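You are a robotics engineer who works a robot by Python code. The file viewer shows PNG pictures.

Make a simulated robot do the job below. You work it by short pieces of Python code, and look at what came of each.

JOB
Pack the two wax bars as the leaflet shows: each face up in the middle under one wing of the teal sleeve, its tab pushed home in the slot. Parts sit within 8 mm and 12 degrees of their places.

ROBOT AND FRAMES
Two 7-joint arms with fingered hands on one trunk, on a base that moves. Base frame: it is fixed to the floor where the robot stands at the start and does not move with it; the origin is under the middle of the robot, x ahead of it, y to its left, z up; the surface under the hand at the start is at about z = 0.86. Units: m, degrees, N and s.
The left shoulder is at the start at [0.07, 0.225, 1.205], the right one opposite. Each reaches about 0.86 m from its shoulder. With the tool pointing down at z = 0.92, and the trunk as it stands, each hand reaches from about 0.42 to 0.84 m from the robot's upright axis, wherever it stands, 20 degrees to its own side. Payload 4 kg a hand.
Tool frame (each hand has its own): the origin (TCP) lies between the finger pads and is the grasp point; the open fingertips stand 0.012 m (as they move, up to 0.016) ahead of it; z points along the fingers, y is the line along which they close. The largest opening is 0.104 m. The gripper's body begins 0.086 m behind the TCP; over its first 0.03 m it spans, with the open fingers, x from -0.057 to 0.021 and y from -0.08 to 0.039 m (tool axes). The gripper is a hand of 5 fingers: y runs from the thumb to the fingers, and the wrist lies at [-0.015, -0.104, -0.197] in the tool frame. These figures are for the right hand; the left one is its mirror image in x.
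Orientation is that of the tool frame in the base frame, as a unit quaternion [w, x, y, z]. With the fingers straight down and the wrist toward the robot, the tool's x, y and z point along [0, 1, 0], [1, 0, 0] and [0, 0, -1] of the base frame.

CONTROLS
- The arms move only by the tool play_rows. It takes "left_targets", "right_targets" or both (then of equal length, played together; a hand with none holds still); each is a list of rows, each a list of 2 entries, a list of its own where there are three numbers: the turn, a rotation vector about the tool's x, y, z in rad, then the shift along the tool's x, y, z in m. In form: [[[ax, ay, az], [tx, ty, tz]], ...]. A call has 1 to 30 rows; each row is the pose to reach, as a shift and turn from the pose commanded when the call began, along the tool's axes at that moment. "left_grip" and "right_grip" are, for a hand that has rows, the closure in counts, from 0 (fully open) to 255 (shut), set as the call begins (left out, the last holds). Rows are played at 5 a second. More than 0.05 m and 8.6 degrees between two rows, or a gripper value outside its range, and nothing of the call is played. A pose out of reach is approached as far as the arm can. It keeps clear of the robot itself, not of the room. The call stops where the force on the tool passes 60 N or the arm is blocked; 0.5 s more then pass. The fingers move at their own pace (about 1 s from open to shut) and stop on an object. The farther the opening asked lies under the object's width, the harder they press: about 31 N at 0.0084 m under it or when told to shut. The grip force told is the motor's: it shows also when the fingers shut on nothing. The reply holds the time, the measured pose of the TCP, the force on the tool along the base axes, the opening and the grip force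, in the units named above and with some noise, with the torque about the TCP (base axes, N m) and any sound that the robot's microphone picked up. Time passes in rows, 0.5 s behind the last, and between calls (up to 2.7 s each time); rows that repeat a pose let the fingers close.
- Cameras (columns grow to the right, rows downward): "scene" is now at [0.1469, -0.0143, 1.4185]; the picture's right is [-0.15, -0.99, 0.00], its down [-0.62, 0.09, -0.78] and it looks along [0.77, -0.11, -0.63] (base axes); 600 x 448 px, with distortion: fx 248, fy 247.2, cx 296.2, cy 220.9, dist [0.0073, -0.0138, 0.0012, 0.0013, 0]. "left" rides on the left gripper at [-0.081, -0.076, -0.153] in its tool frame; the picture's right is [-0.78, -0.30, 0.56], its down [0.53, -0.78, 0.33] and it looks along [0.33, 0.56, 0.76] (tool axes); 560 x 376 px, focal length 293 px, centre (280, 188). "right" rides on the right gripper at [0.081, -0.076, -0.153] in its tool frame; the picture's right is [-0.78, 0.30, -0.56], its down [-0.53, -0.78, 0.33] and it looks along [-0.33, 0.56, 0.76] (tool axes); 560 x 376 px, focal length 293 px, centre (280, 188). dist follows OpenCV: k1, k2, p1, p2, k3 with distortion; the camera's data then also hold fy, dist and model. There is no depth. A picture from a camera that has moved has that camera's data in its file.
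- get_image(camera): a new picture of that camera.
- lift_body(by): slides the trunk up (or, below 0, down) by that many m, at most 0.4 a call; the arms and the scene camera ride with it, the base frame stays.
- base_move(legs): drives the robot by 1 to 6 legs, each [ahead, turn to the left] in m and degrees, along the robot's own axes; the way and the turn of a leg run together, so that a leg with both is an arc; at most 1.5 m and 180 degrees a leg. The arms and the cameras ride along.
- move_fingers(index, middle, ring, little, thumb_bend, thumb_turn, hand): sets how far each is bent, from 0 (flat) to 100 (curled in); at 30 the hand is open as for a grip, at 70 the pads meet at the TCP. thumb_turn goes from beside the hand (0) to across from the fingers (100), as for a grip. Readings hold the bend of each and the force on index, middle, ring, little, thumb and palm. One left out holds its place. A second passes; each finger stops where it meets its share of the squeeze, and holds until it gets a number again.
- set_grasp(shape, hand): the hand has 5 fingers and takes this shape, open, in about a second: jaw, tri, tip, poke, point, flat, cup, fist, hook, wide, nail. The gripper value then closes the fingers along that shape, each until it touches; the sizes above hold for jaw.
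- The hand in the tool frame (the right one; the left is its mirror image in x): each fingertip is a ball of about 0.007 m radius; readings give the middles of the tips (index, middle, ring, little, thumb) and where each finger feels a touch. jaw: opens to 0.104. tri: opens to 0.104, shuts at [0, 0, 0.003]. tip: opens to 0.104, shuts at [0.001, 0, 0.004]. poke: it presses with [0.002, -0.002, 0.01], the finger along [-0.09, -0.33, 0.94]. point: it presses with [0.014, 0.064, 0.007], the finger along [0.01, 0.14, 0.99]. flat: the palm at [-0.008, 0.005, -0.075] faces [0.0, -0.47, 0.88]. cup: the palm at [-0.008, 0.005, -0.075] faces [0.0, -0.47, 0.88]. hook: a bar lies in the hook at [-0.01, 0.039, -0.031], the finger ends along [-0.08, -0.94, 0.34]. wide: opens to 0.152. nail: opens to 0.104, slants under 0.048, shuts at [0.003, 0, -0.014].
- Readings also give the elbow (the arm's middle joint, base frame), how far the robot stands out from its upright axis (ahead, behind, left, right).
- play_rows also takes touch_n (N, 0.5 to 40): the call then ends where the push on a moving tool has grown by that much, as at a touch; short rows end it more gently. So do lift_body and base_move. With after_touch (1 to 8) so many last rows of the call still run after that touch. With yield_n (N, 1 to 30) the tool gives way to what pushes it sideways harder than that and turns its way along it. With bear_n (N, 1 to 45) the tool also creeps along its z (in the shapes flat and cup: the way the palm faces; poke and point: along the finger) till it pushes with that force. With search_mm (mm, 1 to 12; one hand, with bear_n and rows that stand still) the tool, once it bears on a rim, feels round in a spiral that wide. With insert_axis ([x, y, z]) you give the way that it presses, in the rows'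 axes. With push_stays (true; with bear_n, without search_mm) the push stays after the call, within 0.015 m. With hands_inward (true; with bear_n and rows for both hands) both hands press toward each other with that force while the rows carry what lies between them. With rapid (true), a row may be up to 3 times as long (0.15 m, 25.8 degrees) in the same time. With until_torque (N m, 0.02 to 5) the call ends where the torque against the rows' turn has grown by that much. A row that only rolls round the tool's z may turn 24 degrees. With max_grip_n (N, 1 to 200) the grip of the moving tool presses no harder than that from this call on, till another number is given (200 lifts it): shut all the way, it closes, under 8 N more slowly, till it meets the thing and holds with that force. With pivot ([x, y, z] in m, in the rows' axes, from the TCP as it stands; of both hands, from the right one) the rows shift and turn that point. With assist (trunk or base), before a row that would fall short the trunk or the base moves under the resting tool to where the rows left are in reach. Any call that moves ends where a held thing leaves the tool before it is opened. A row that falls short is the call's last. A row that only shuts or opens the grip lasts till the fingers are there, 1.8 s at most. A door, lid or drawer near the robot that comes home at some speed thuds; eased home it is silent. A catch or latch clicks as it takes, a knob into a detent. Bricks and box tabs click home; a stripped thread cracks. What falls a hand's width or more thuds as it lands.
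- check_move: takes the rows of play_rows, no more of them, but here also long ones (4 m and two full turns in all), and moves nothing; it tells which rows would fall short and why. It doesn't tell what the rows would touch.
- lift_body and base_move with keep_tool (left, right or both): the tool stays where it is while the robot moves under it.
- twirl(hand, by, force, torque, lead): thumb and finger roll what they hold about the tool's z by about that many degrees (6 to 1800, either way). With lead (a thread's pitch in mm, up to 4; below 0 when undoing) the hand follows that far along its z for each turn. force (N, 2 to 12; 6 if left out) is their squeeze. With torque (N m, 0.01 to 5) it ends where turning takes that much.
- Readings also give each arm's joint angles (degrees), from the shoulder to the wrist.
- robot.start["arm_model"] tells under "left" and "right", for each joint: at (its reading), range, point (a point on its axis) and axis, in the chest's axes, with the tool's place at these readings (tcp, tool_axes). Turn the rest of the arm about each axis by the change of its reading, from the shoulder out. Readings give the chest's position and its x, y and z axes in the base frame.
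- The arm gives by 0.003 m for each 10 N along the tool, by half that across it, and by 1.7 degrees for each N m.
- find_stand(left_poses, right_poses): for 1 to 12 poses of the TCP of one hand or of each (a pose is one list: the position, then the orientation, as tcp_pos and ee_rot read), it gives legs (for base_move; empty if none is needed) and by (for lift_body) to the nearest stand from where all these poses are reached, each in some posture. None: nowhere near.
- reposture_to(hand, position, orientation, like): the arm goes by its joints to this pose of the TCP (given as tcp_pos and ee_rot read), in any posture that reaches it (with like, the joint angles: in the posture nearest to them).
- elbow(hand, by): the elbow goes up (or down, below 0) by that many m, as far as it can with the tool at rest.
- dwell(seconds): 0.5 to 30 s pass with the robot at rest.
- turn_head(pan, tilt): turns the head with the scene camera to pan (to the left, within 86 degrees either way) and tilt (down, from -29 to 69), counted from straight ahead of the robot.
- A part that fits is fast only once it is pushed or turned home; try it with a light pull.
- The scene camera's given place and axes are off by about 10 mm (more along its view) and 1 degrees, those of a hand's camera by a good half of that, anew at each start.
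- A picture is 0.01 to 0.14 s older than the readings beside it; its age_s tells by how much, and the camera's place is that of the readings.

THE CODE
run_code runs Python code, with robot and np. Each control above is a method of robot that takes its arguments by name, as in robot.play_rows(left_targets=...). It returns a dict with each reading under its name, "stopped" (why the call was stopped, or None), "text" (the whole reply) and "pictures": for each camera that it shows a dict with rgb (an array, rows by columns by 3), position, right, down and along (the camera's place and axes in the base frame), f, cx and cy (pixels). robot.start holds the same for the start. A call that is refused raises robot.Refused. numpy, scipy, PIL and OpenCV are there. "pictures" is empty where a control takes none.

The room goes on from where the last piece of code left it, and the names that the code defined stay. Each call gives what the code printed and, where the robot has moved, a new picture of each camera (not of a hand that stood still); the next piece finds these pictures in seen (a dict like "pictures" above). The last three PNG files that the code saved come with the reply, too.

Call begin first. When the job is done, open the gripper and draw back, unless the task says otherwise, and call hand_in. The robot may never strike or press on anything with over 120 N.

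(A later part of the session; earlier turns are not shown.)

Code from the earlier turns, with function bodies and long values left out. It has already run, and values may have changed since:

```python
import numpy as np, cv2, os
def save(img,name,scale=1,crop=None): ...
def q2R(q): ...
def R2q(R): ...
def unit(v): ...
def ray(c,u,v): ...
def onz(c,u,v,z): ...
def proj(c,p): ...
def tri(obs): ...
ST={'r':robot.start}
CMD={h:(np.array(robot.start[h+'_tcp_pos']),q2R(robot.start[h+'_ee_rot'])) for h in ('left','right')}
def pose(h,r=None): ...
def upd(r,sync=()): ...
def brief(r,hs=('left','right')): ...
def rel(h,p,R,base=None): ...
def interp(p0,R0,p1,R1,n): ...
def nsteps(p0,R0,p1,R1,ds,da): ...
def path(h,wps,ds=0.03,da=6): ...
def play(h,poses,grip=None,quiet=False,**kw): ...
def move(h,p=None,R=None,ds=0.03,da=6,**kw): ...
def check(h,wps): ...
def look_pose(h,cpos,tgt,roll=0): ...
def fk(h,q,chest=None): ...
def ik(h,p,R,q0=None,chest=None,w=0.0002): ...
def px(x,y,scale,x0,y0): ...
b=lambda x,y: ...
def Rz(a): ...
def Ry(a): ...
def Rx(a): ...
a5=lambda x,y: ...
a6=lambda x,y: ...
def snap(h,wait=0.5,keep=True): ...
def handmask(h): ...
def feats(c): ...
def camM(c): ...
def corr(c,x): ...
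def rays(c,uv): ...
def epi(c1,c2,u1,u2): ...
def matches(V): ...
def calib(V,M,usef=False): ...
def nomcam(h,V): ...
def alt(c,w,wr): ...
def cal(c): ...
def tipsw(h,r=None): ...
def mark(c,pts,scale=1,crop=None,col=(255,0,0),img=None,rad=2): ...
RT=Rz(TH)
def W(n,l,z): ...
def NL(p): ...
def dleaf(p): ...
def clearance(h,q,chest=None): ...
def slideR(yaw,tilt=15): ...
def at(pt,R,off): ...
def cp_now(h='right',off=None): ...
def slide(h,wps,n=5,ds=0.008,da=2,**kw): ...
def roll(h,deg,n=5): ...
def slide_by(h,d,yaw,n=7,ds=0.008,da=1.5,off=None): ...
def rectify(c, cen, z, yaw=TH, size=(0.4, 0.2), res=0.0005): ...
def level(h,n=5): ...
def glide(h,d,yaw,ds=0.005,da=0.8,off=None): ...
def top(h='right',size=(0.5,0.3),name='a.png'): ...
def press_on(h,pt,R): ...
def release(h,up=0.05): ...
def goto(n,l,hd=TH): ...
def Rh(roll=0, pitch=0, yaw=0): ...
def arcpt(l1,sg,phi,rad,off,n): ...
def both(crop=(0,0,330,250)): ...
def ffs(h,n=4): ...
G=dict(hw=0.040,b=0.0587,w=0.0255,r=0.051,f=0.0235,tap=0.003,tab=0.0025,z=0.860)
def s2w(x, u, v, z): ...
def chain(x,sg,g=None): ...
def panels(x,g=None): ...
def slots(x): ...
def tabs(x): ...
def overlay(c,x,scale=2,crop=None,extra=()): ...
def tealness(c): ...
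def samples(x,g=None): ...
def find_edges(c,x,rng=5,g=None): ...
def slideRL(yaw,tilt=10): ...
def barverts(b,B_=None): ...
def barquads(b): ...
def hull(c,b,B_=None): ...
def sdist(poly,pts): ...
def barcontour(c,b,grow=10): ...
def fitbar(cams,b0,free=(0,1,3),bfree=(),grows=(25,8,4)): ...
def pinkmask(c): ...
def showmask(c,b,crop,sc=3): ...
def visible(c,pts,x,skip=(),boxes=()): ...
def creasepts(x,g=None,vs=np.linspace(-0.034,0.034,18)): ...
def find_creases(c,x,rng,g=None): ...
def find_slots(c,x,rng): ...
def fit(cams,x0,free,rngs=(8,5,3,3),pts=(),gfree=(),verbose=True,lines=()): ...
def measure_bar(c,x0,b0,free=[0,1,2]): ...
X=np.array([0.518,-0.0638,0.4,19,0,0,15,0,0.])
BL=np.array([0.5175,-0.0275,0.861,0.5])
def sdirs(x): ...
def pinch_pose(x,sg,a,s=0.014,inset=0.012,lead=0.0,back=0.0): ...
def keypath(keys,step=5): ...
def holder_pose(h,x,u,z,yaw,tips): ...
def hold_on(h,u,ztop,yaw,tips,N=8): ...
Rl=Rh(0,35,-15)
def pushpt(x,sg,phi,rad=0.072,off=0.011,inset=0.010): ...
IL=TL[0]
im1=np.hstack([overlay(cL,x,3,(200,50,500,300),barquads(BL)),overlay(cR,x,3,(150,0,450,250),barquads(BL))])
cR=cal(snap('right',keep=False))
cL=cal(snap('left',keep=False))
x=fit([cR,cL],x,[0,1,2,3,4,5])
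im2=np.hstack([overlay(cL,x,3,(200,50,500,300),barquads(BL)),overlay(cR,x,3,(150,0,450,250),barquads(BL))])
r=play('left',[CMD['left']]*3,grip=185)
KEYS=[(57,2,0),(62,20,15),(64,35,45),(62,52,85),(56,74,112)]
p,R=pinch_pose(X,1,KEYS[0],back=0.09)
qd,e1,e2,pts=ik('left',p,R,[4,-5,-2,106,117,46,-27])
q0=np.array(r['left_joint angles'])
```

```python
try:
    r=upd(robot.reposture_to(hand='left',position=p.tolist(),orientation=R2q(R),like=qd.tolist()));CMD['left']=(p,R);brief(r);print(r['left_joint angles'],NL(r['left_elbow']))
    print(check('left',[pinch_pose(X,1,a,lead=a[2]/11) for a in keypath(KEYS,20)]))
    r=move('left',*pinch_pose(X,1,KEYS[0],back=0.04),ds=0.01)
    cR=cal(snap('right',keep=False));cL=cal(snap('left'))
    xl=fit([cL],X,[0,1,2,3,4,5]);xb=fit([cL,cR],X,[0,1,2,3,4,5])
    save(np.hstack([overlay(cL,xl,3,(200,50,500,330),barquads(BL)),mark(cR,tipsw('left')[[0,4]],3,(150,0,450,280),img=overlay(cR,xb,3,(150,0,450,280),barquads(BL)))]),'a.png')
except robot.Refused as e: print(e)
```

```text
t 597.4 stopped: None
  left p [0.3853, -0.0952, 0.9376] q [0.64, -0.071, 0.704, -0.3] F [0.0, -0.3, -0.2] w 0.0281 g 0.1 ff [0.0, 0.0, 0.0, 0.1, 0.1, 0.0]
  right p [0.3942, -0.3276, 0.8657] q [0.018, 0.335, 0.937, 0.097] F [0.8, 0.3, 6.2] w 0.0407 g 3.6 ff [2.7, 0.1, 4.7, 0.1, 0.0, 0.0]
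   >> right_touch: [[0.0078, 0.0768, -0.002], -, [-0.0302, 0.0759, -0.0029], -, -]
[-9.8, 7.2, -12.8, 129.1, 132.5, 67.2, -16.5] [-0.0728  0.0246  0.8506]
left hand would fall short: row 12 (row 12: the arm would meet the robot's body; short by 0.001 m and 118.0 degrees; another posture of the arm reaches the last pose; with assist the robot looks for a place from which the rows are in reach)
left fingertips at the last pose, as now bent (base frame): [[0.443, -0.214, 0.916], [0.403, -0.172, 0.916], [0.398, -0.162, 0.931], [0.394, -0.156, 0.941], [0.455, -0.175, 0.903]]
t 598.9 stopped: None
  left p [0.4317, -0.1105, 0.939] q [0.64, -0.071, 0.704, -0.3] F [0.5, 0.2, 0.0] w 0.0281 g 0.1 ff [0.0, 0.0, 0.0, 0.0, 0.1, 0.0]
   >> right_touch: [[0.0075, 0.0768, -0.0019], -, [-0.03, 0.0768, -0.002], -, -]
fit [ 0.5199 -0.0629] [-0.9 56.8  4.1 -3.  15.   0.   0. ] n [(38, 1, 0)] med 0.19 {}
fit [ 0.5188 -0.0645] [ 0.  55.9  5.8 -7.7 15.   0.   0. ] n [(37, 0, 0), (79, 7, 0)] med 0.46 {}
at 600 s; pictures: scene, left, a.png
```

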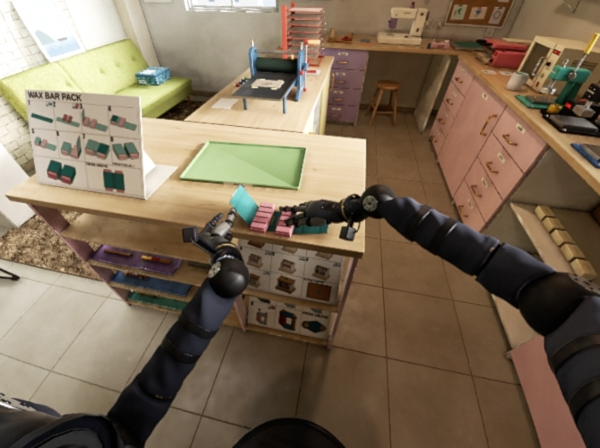

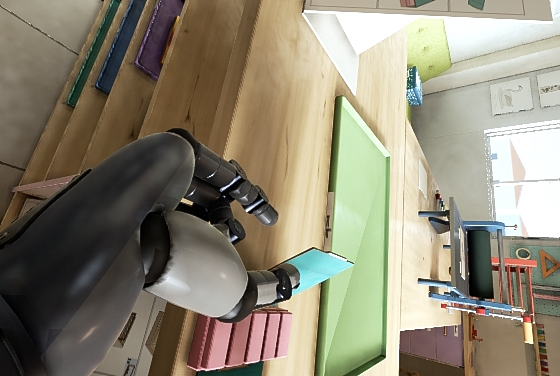

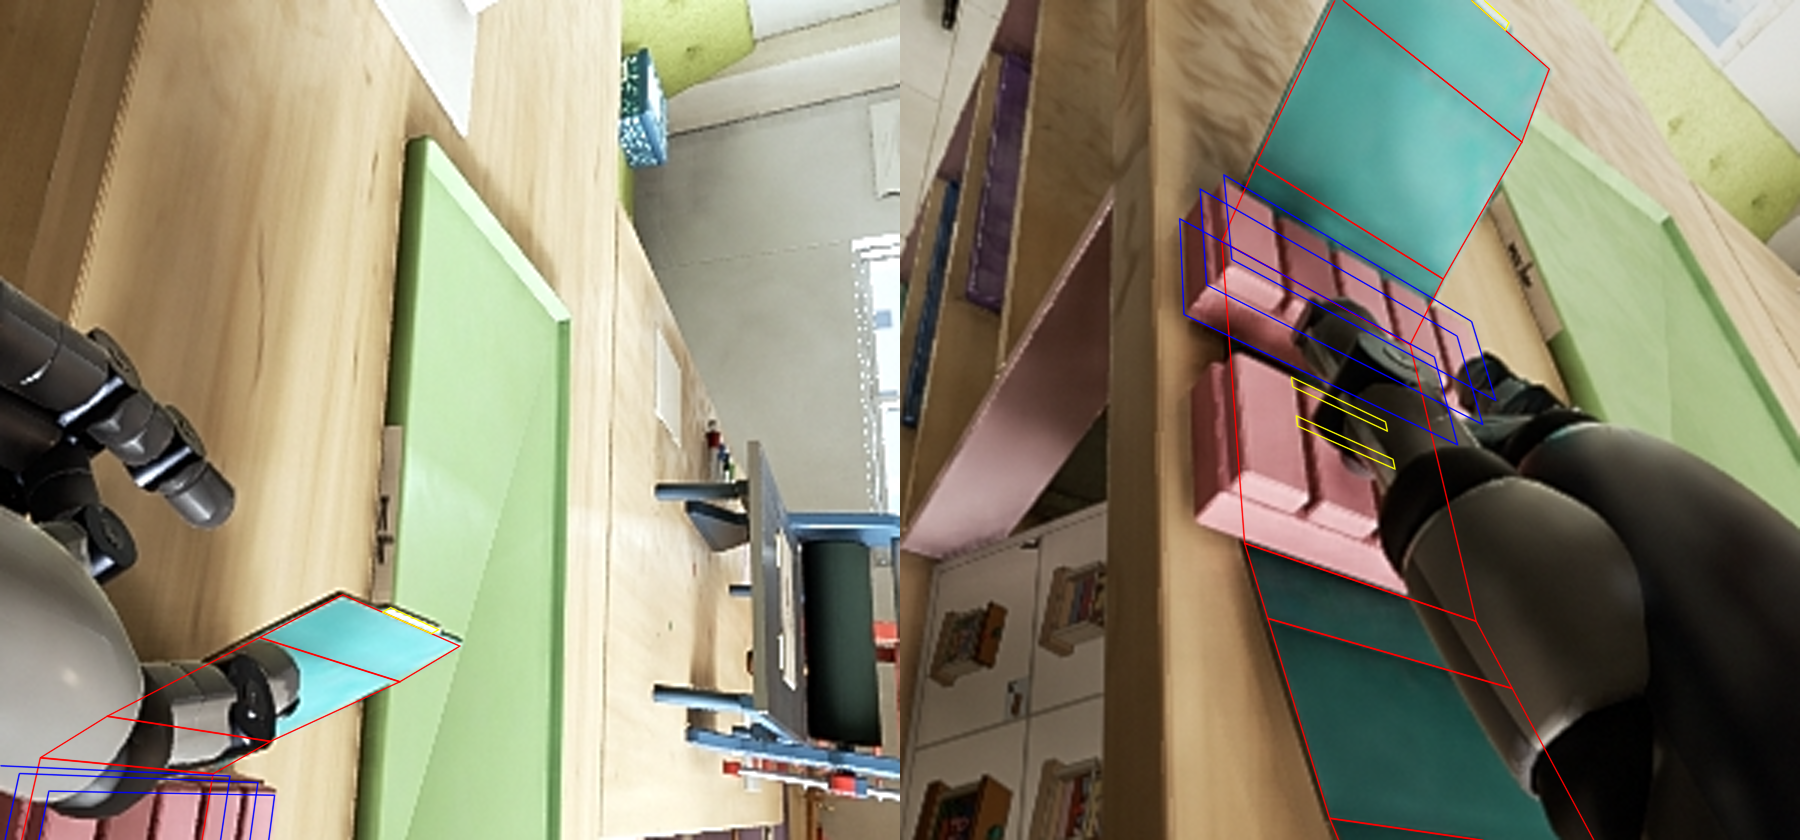

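```python
X[:6]=(0.519,-0.0638,0.0,57,3,0)
r=move('left',*pinch_pose(X,1,(57,3,0),s=0.0145,inset=0.013),ds=0.005,touch_n=3)
c0=cal(snap('left',keep=False))
if not r['stopped']:
    r=play('left',[CMD['left']]*4,grip=255,max_grip_n=14);print(r['left_fingertips'])
cR=cal(snap('right',keep=False));cL=cal(snap('left',keep=False))
xl=fit([cL],X,[3,4,5])
save(np.hstack([overlay(c0,X,4,(200,150,400,350)),overlay(cL,xl,4,(200,150,400,350))]),'a.png')
print(NL(tipsw('left')[[0,4]].mean(0)),NL(pinch_pose(X,1,(57,3,0),s=0.0145,inset=0.017)[0]))
```

```text
t 602.2 stopped: None
  left p [0.4715, -0.1238, 0.9376] q [0.641, -0.062, 0.705, -0.297] F [-0.8, 0.0, 0.4] w 0.0281 g 0.2 ff [0.0, 0.0, 0.1, 0.1, 0.1, 0.0]
   >> right_touch: [[0.007, 0.0768, -0.0027], -, [-0.0304, 0.0771, -0.0039], -, -]
t 604.8 stopped: None
  left p [0.4714, -0.1242, 0.9373] q [0.64, -0.062, 0.705, -0.298] F [-0.9, -1.3, 0.0] w 0.0002 g 14.1 ff [12.4, 0.1, 0.0, 0.0, 12.7, 0.1]
   >> left_touch: [[-0.0033, -0.0008, 0.0039], -, -, -, [-0.0009, -0.0025, 0.0038]]
   >> right_touch: [[0.0066, 0.0771, -0.0013], -, [-0.0295, 0.0775, -0.0042], -, -]
[[-0.0028, 0.0037, 0.0035], [0.008, -0.0036, -0.0542], [0.0249, -0.0071, -0.0629], [0.0354, -0.0075, -0.0672], [-0.0003, -0.0064, 0.003]]
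fit [ 0.519  -0.0638] [ 0.  52.5  8.4 -0.7 15.   0.   0. ] n [(36, 0, 0)] med 0.44 {}
[0.4891 0.0427 0.9391] [0.491  0.0422 0.9387]
at 606 s; pictures: scene, left, a.png
```

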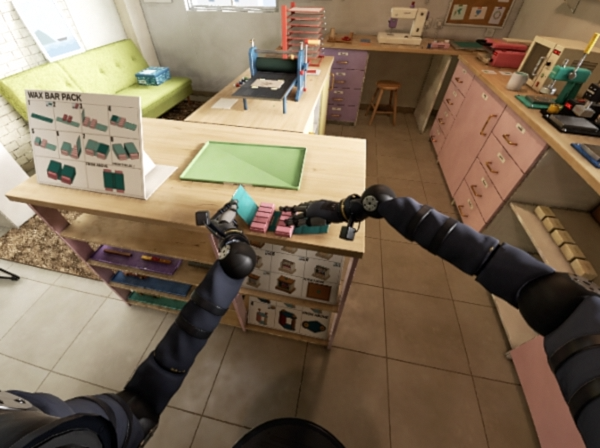

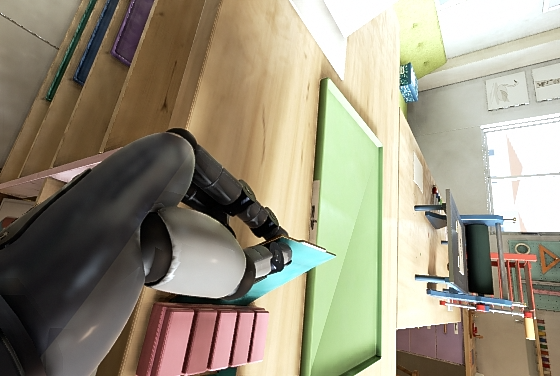

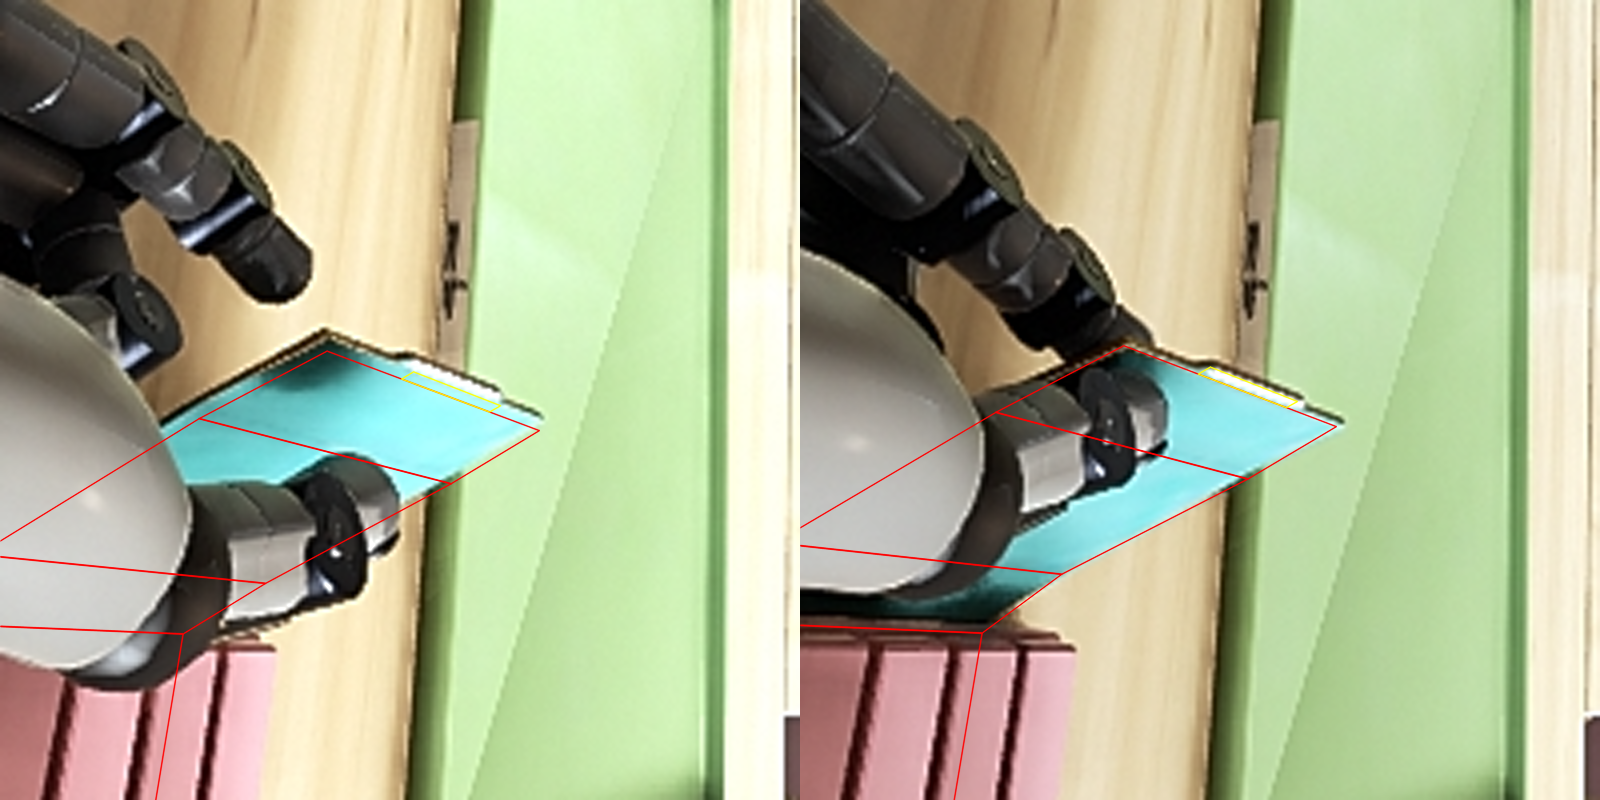

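```python
def fold(h,sg,keys,leads,s=0.0145,inset=0.013,step=4):
    ks=[np.r_[k,l] for k,l in zip(keys,leads)];poses=[]
    for a,b in zip(ks[:-1],ks[1:]):
        n=max(1,int(np.ceil(max(abs((b-a).sum()),np.abs(b-a).max())/step)))
        for k in range(1,n+1):
            v=a+(b-a)*k/n;poses.append(pinch_pose(X,sg,v[:3],s=s,inset=inset,lead=v[3]))
    return play(h,poses)
def look2(x0,free,cl=(170,100,470,376),cr=(150,0,450,276),sc=3):
    cR=cal(snap('right',keep=False));cL=cal(snap('left',keep=False));print('F',ST['r']['left_mean force'],ST['r']['right_mean force'],ST['r']['left_wrist_torque'])
    x=fit([cL,cR],x0,free,rngs=(12,8,5,3))
    return x,np.hstack([overlay(cL,x,sc,cl),overlay(cR,x,sc,cr)]),cL,cR
r=fold('left',1,[(57,3,0),(60,18,14),(62,30,35)],[0,8,10])
x=X.copy();x[3:6]=(62,30,35);x,im,cL,cR=look2(x,[0,1,2,3,4,5]);save(im,'a.png');print(ST['r']['left_fingertips'])
```

```text
t 610.4 stopped: None
  left p [0.4575, -0.1691, 0.9466] q [0.687, 0.39, 0.59, 0.168] F [0.9, -1.0, 2.8] w 0.0002 g 14.2 ff [13.9, 0.0, 0.0, 0.0, 12.4, 0.0]
   >> left_touch: [[-0.0024, -0.0007, 0.0039], -, -, -, [-0.0005, -0.0018, 0.0025]]
   >> right_touch: [[0.0065, 0.0785, -0.0036], -, [-0.029, 0.0765, -0.0059], -, -]
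F [0.87, -0.95, 2.45] [0.26, 0.45, 5.93] [-0.02, 0.01, 0.04]
fit [ 0.5185 -0.0657] [-0.4 73.7 14.8 40.2 15.   0.   0. ] n [(38, 3, 0), (78, 9, 0)] med 0.56 {}
[[-0.0021, 0.004, 0.004], [0.0079, -0.0019, -0.0595], [0.025, -0.0043, -0.0663], [0.0369, -0.0064, -0.0712], [-0.0011, -0.0073, 0.0018]]
at 611 s; pictures: scene, left, a.png
```

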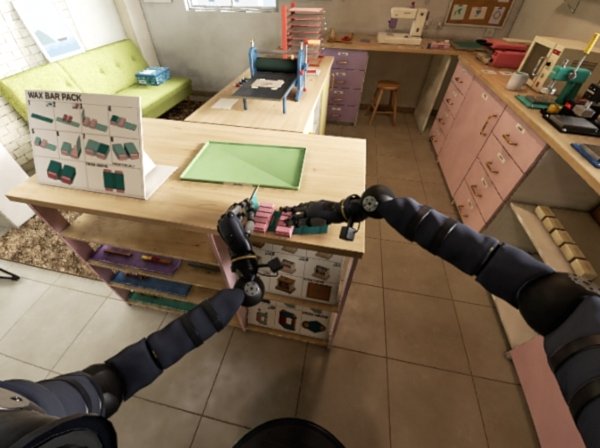

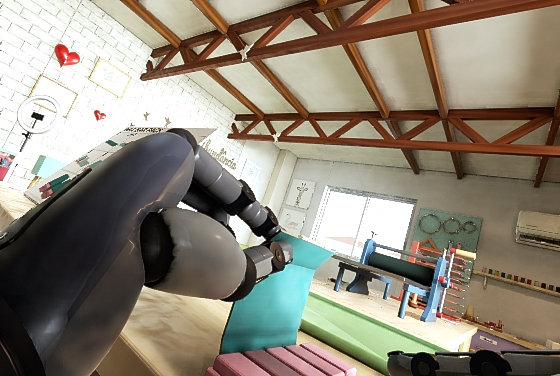

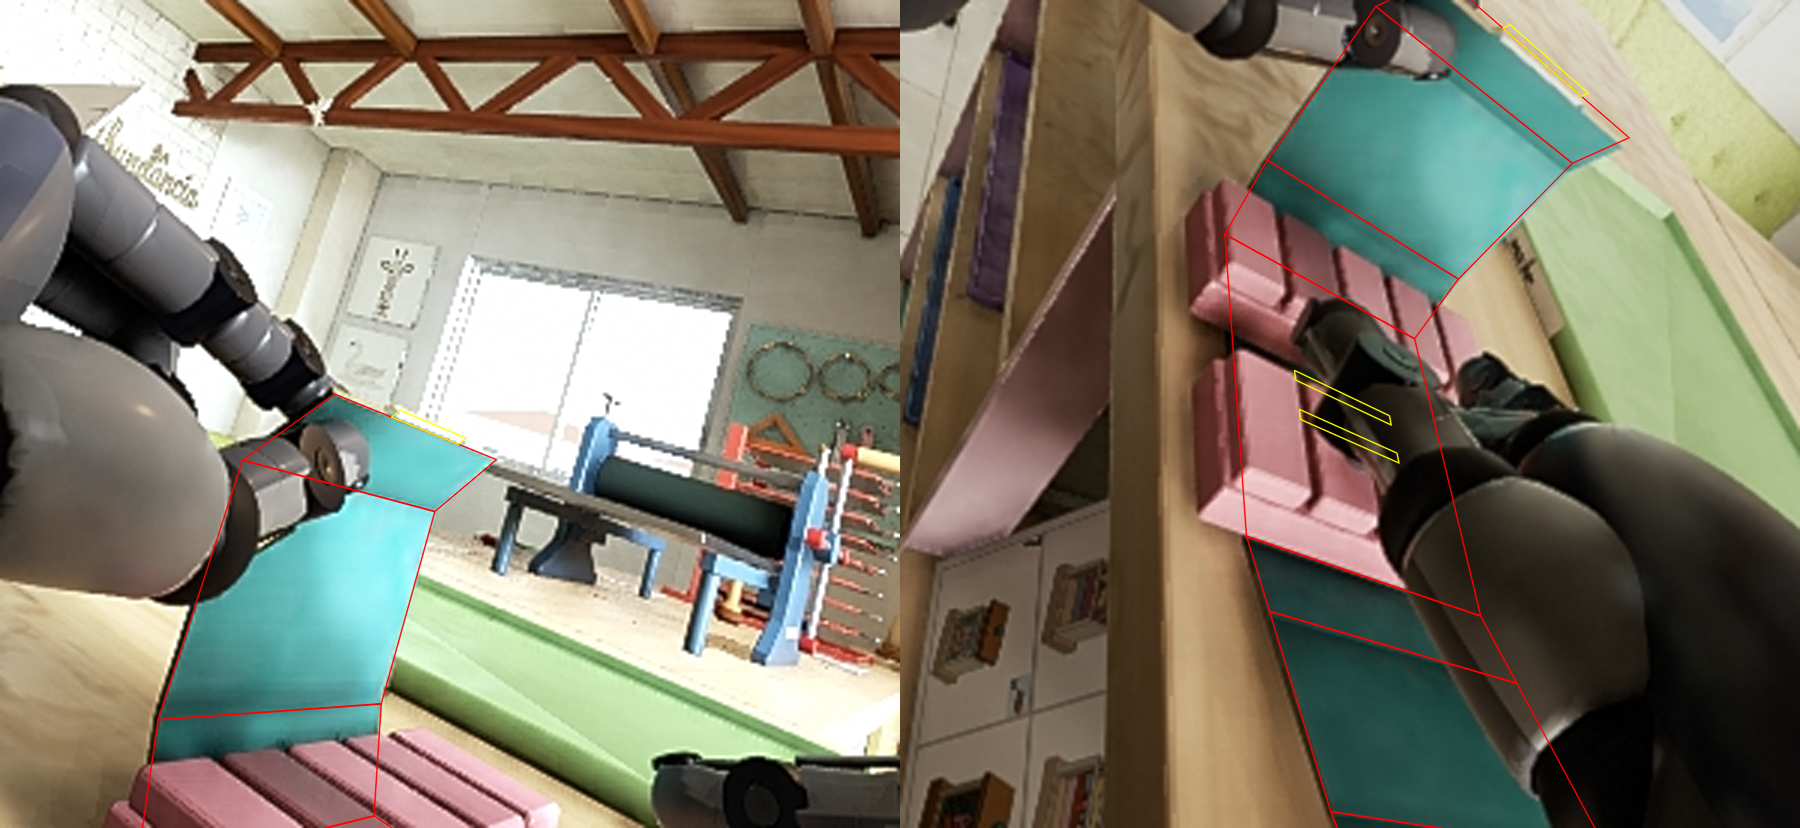

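```python
r=fold('left',1,[(62,30,35),(62,45,60),(60,58,80)],[10,10,10])
x=X.copy();x[3:6]=(62,55,82);x,im,cL,cR=look2(x,[0,1,2,3,4,5]);save(im,'a.png');print(ST['r']['left_fingertips'],ST['r']['left_joint angles'])
```

```text
t 615.5 stopped: None
  left p [0.4472, -0.1947, 0.9234] q [0.463, 0.659, 0.254, 0.536] F [0.7, -0.6, 2.7] w 0.0002 g 14.1 ff [13.4, 0.0, 0.0, 0.0, 11.4, 0.0]
   >> left_touch: [[-0.001, -0.0001, 0.0036], -, -, -, [-0.0003, -0.002, 0.0024]]
   >> right_touch: [[0.008, 0.0793, -0.0031], -, [-0.0289, 0.0761, -0.0063], -, -]
F [0.7, -0.83, 1.93] [0.84, 1.1, 4.87] [0.0, -0.04, -0.05]
fit [ 0.5163 -0.0638] [  0.8  88.9  24.6 110.3  15.    0.    0. ] n [(6, 0, 0), (76, 7, 0)] med 0.22 {}
[[-0.0021, 0.004, 0.004], [0.0079, -0.0019, -0.0595], [0.025, -0.0043, -0.0663], [0.0369, -0.0064, -0.0712], [0.0005, -0.0072, 0.0021]] [16.6, 43.2, -49.4, 92.0, 62.0, 52.0, -56.2]
at 616 s; pictures: scene, left, a.png
```

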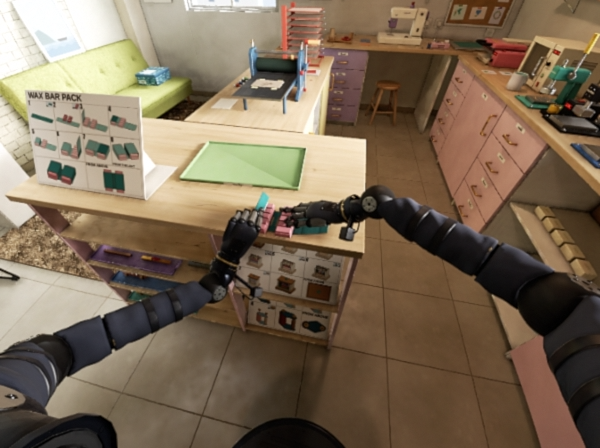

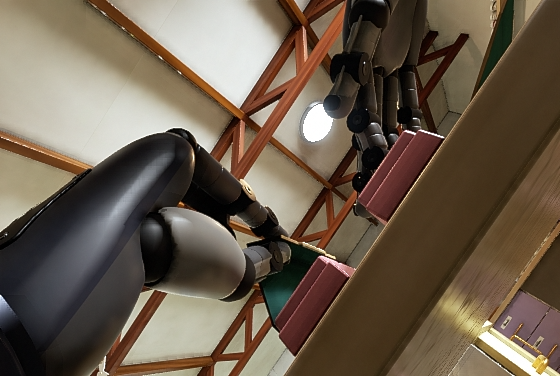

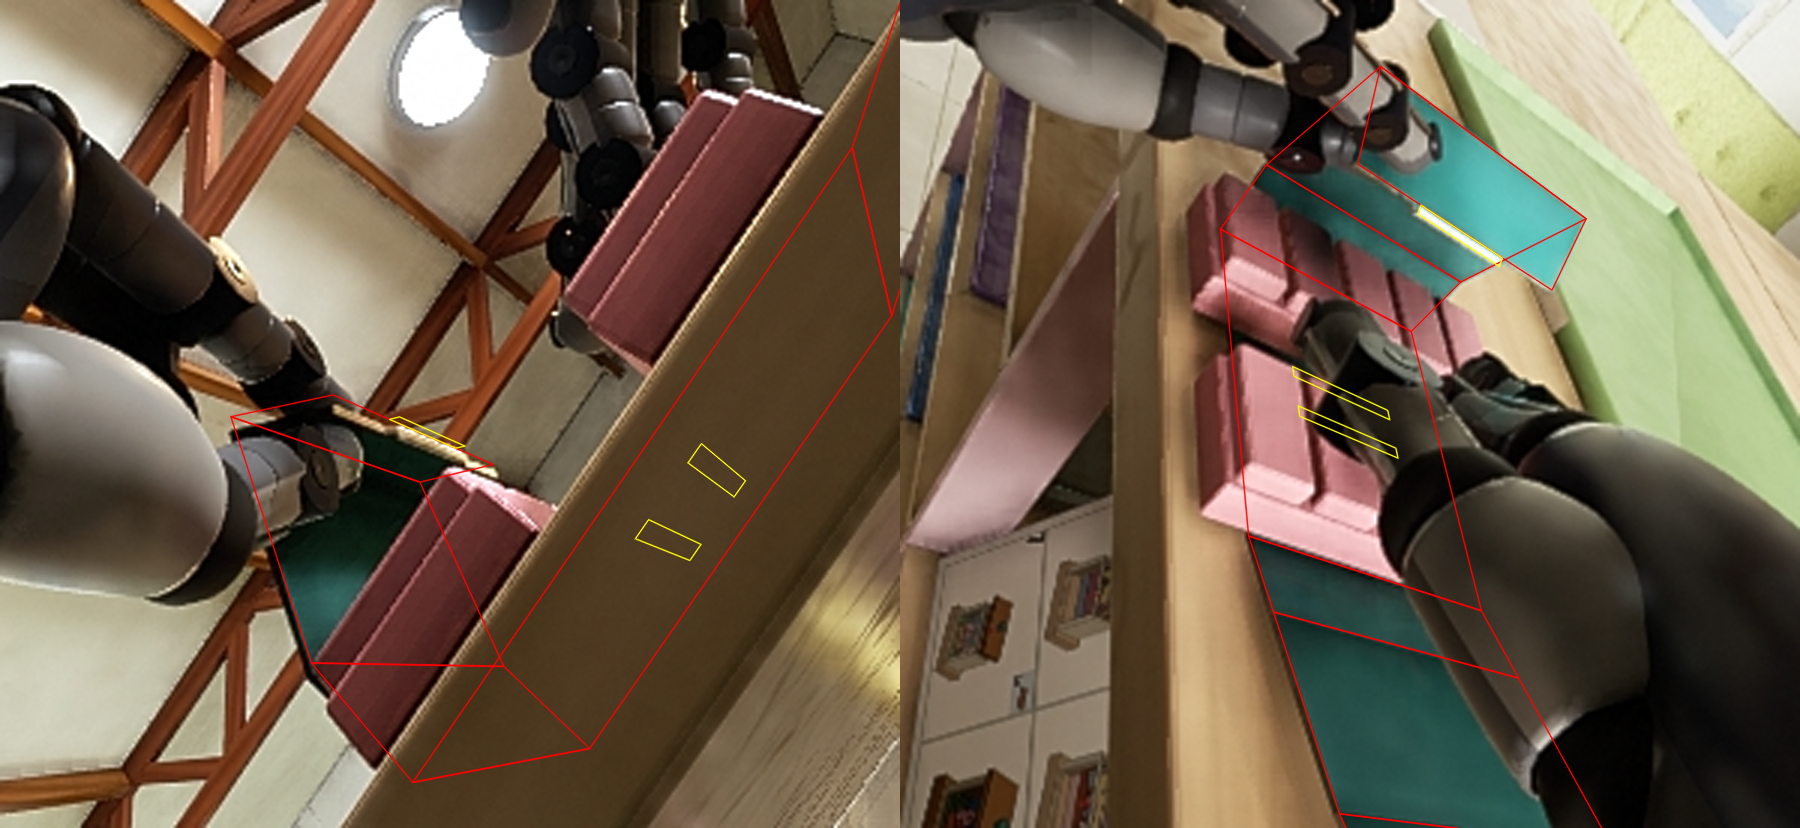

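```python
def gam(img,g=0.6): return (255*(img/255.)**g).astype(np.uint8)
save(gam(cL['rgb']),'a.png',7,(225,215,375,365))
save(cR['rgb'],'b.png',7,(235,5,395,125))
```

```text
at 616 s; pictures: a.png, b.png
```

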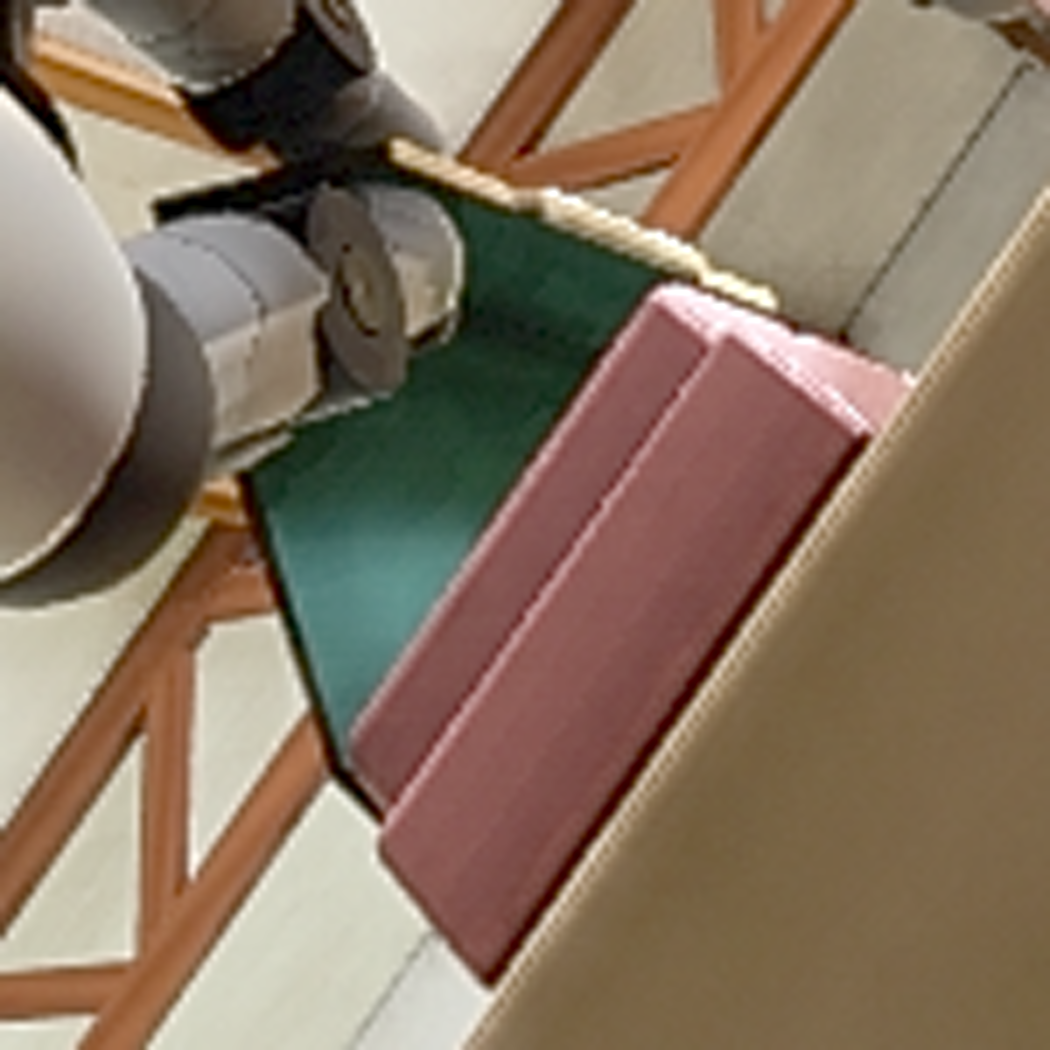

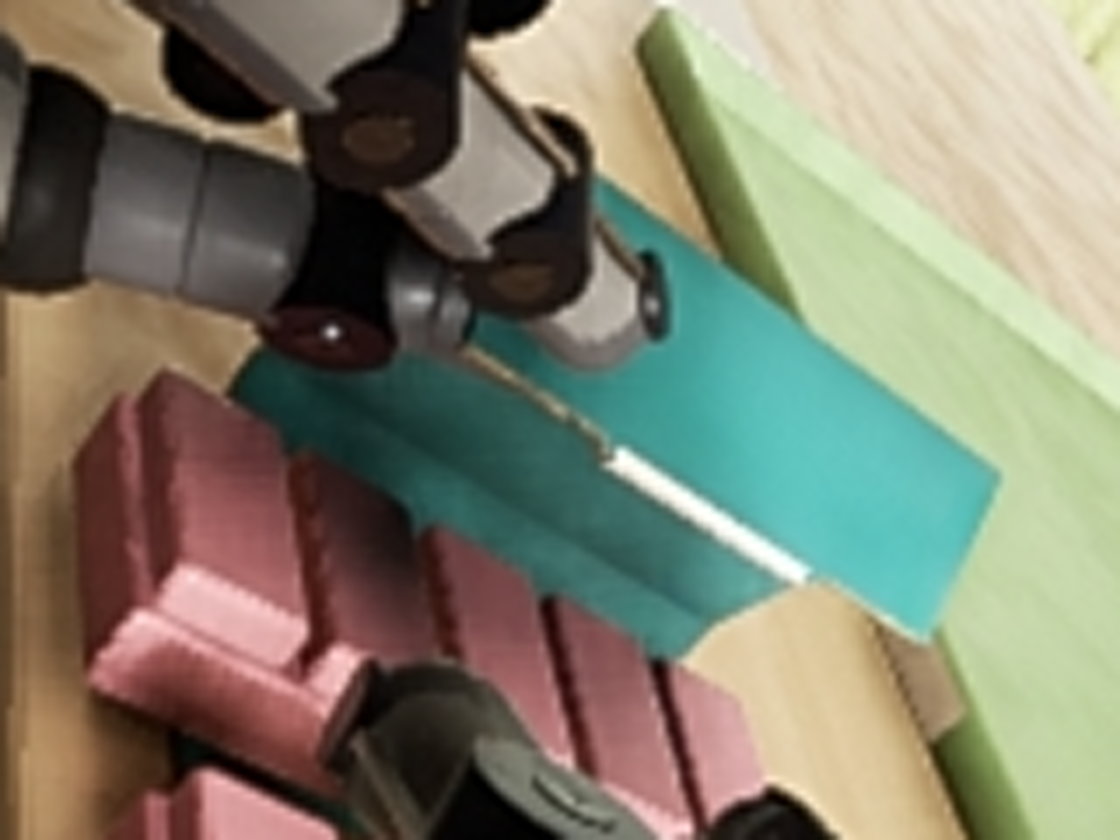

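```python
x0=np.array(X,float);x0[3:6]=[85,30,105]
x,im,cL,cR=look2(x0,[3,4,5])
save(im,'a.png')
save(np.hstack([cL['rgb'],cR['rgb']]),'b.png',scale=1.5)
cS=snap('scene');save(cS['rgb'],'c.png',scale=2)
r=ST['r'];print(r['left_finger_forces'] if 'left_finger_forces' in r else [k for k in r.keys()])
print([NL(t) for t in tipsw('left')])
```

```text
F [0.23, -0.91, 2.28] [0.84, 0.37, 3.86] [-0.01, -0.07, 0.02]
fit [ 0.519  -0.0638] [  0.   81.5  33.4 114.1  15.    0.    0. ] n [(8, 0, 0), (75, 7, 0)] med 0.96 {}
['stopped', 'text', 'time_s', 'left_tcp_pos', 'left_ee_rot', 'left_contact_force', 'left_mean force', 'left_wrist_torque', 'left_grip_width', 'left_grasp_force', 'left_shape', 'left_bend', 'left_finger forces', 'left_fingertips', 'left_touch', 'left_joint angles', 'left_elbow', 'right_tcp_pos', 'right_ee_rot', 'right_contact_force', 'right_mean force', 'right_wrist_torque', 'right_grip_width', 'right_grasp_force', 'right_shape', 'right_bend', 'right_finger forces', 'right_fingertips', 'right_touch', 'right_joint angles', 'right_elbow', 'trunk travel left (down, up)', 'robot x, y, heading', 'stands out', 'chest position', 'chest axes', 'head pan, tilt', 'pictures']
[array([ 0.4906, -0.0354,  0.9261]), array([ 0.4271, -0.0237,  0.9253]), array([ 0.4203, -0.0074,  0.9311]), array([0.4154, 0.0041, 0.9348]), array([ 0.4887, -0.0279,  0.9174])]
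at 618 s; pictures: scene, a.png, b.png, c.png
```

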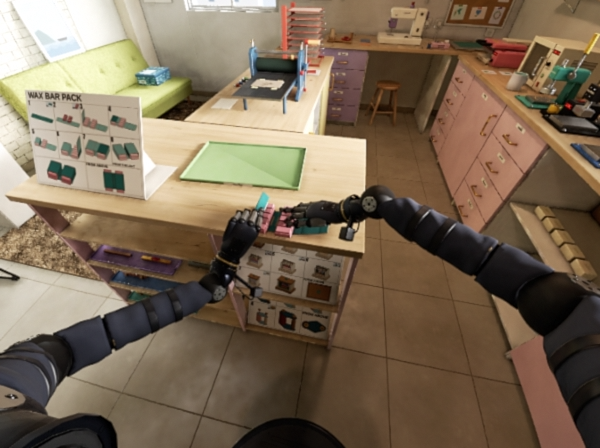

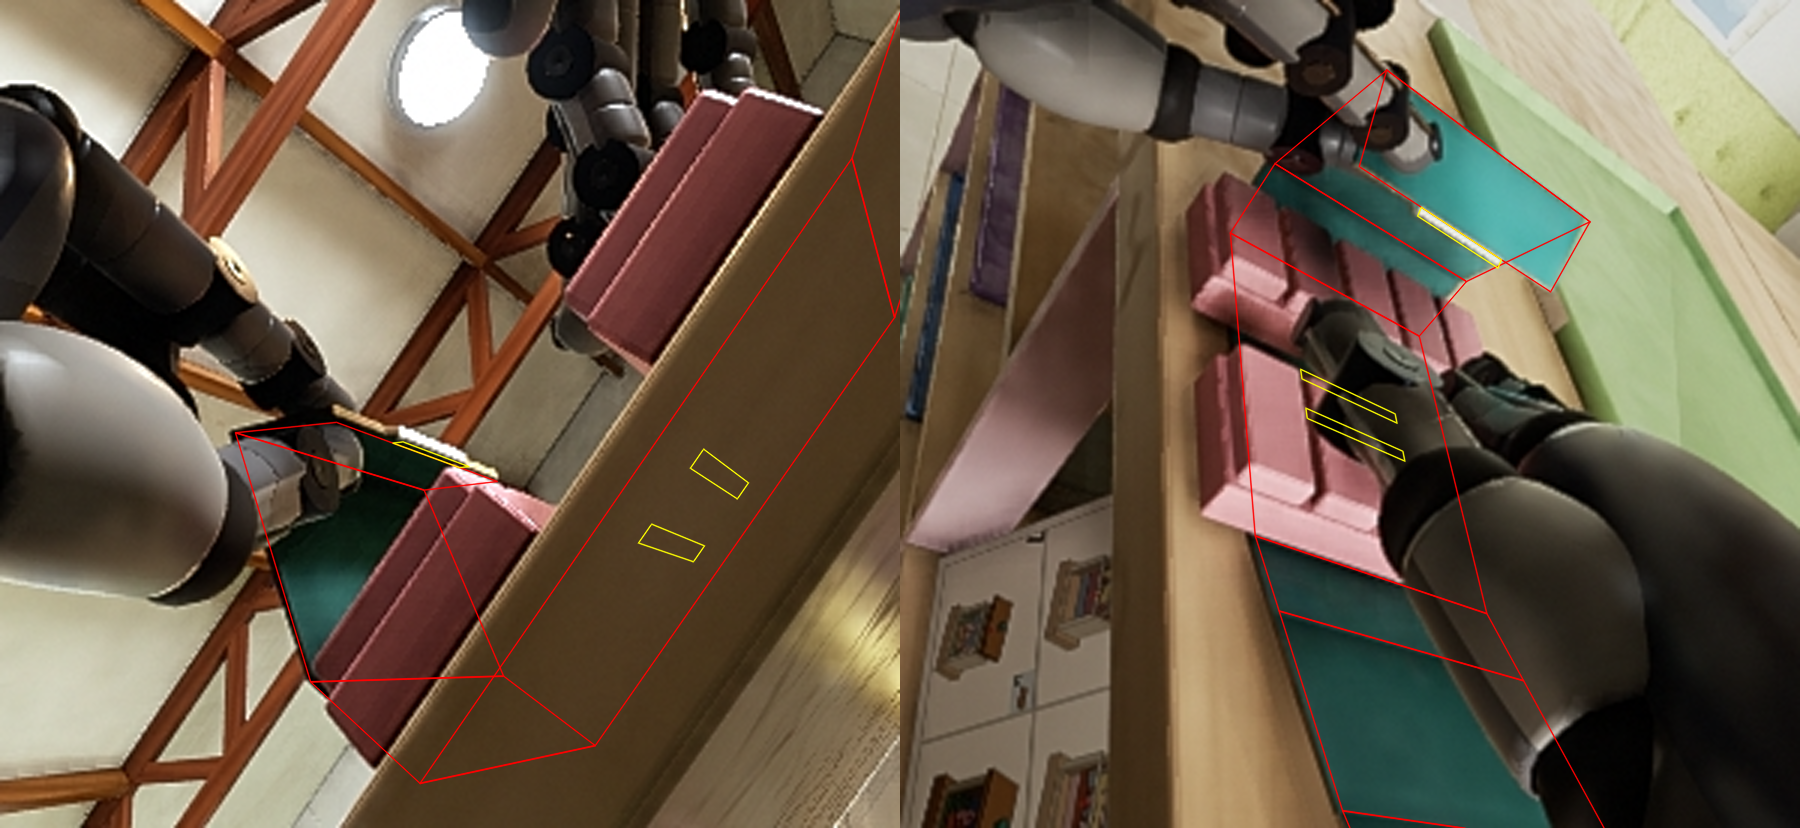

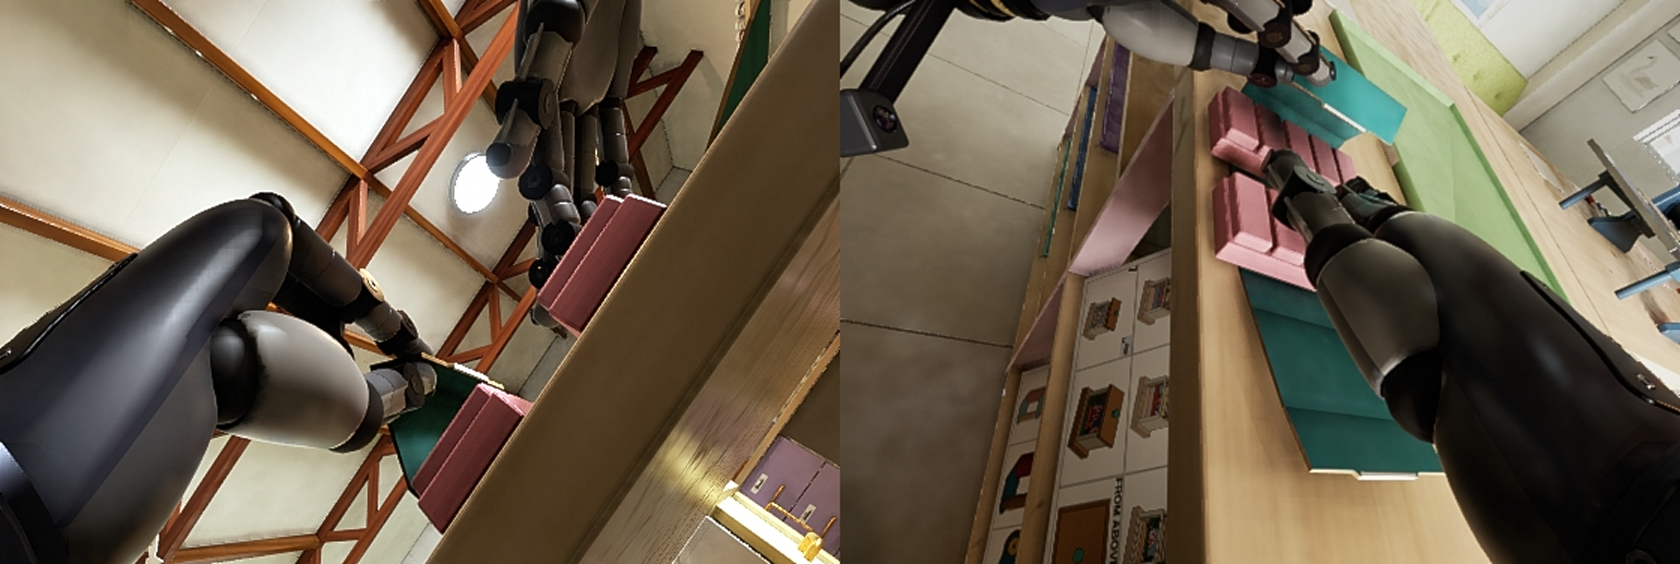

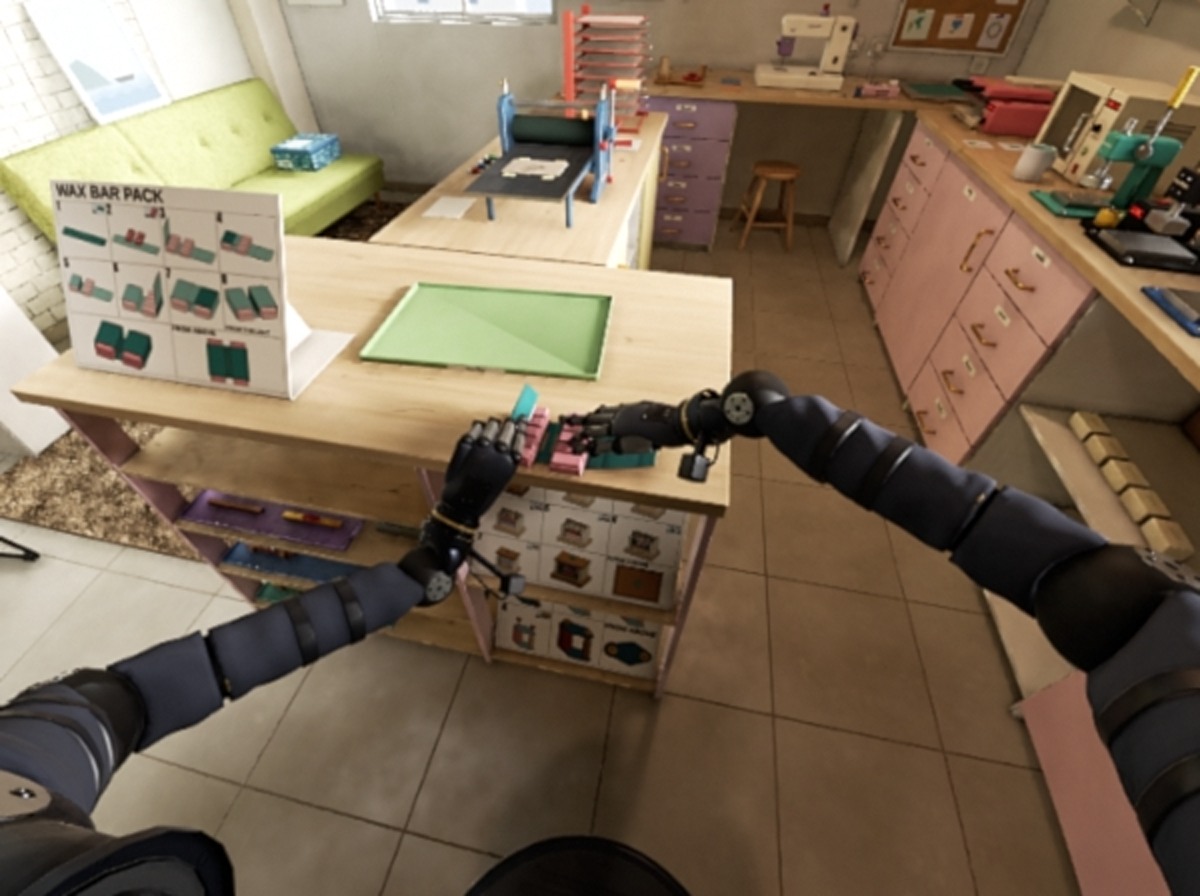

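```python
def foldto(h,sg,k0,k1,s=0.0145,inset=0.013,step=3,**kw):
    k0=np.array(k0,float);k1=np.array(k1,float)
    p0,R0=pinch_pose(X,sg,k0[:3],s=s,inset=inset,lead=k0[3]);dp=CMD[h][0]-p0;dR=CMD[h][1]@R0.T
    n=max(1,int(np.ceil(max(abs((k1-k0).sum()),np.abs(k1-k0).max())/step)));poses=[]
    for k in range(1,n+1):
        v=k0+(k1-k0)*k/n;p,R=pinch_pose(X,sg,v[:3],s=s,inset=inset,lead=v[3]);poses.append((p+dp,dR@R))
    print('dp',np.round(RT.T@dp*1000,1))
    return play(h,poses,**kw)
r=foldto('left',1,(81.5,33.4,114,-21),(85,47,107,-21))
x0[3:6]=[85,47,107]
x,im,cL,cR=look2(x0,[3,4,5])
save(im,'a.png');r=ST['r'];print(r['left_finger forces'],r['left_touch'],r['left_joint angles'],[NL(t) for t in tipsw('left')[[0,4]]])
```

```text
dp [0.  2.6 2.3]
t 619.5 stopped: None
  left p [0.4433, -0.2049, 0.914] q [0.414, 0.678, 0.194, 0.575] F [-0.4, -0.5, 1.4] w 0.0002 g 14.1 ff [13.6, 0.0, 0.0, 0.0, 12.4, 0.1]
   >> left_touch: [[-0.0014, -0.0005, 0.0038], -, -, -, [-0.001, -0.0018, 0.0033]]
   >> right_touch: [[0.0082, 0.0779, -0.0044], -, [-0.0296, 0.0767, -0.0067], -, -]
F [0.6, -0.12, 0.9] [0.73, 1.06, 4.18] [-0.02, -0.02, -0.03]
fit [ 0.519  -0.0638] [ 0.  75.2 58.7 97.7 15.   0.   0. ] n [(0, 0, 0), (72, 4, 0)] med 0.63 {}
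[13.4, 0.1, 0.0, 0.0, 12.6, 0.1] [[-0.0013, -0.0001, 0.0042], None, None, None, [0.0002, -0.0021, 0.0026]] [18.1, 44.7, -51.6, 92.6, 60.2, 47.7, -62.8] [array([ 0.4904, -0.0469,  0.9162]), array([ 0.4885, -0.0379,  0.909 ])]
at 621 s; pictures: scene, left, a.png
```

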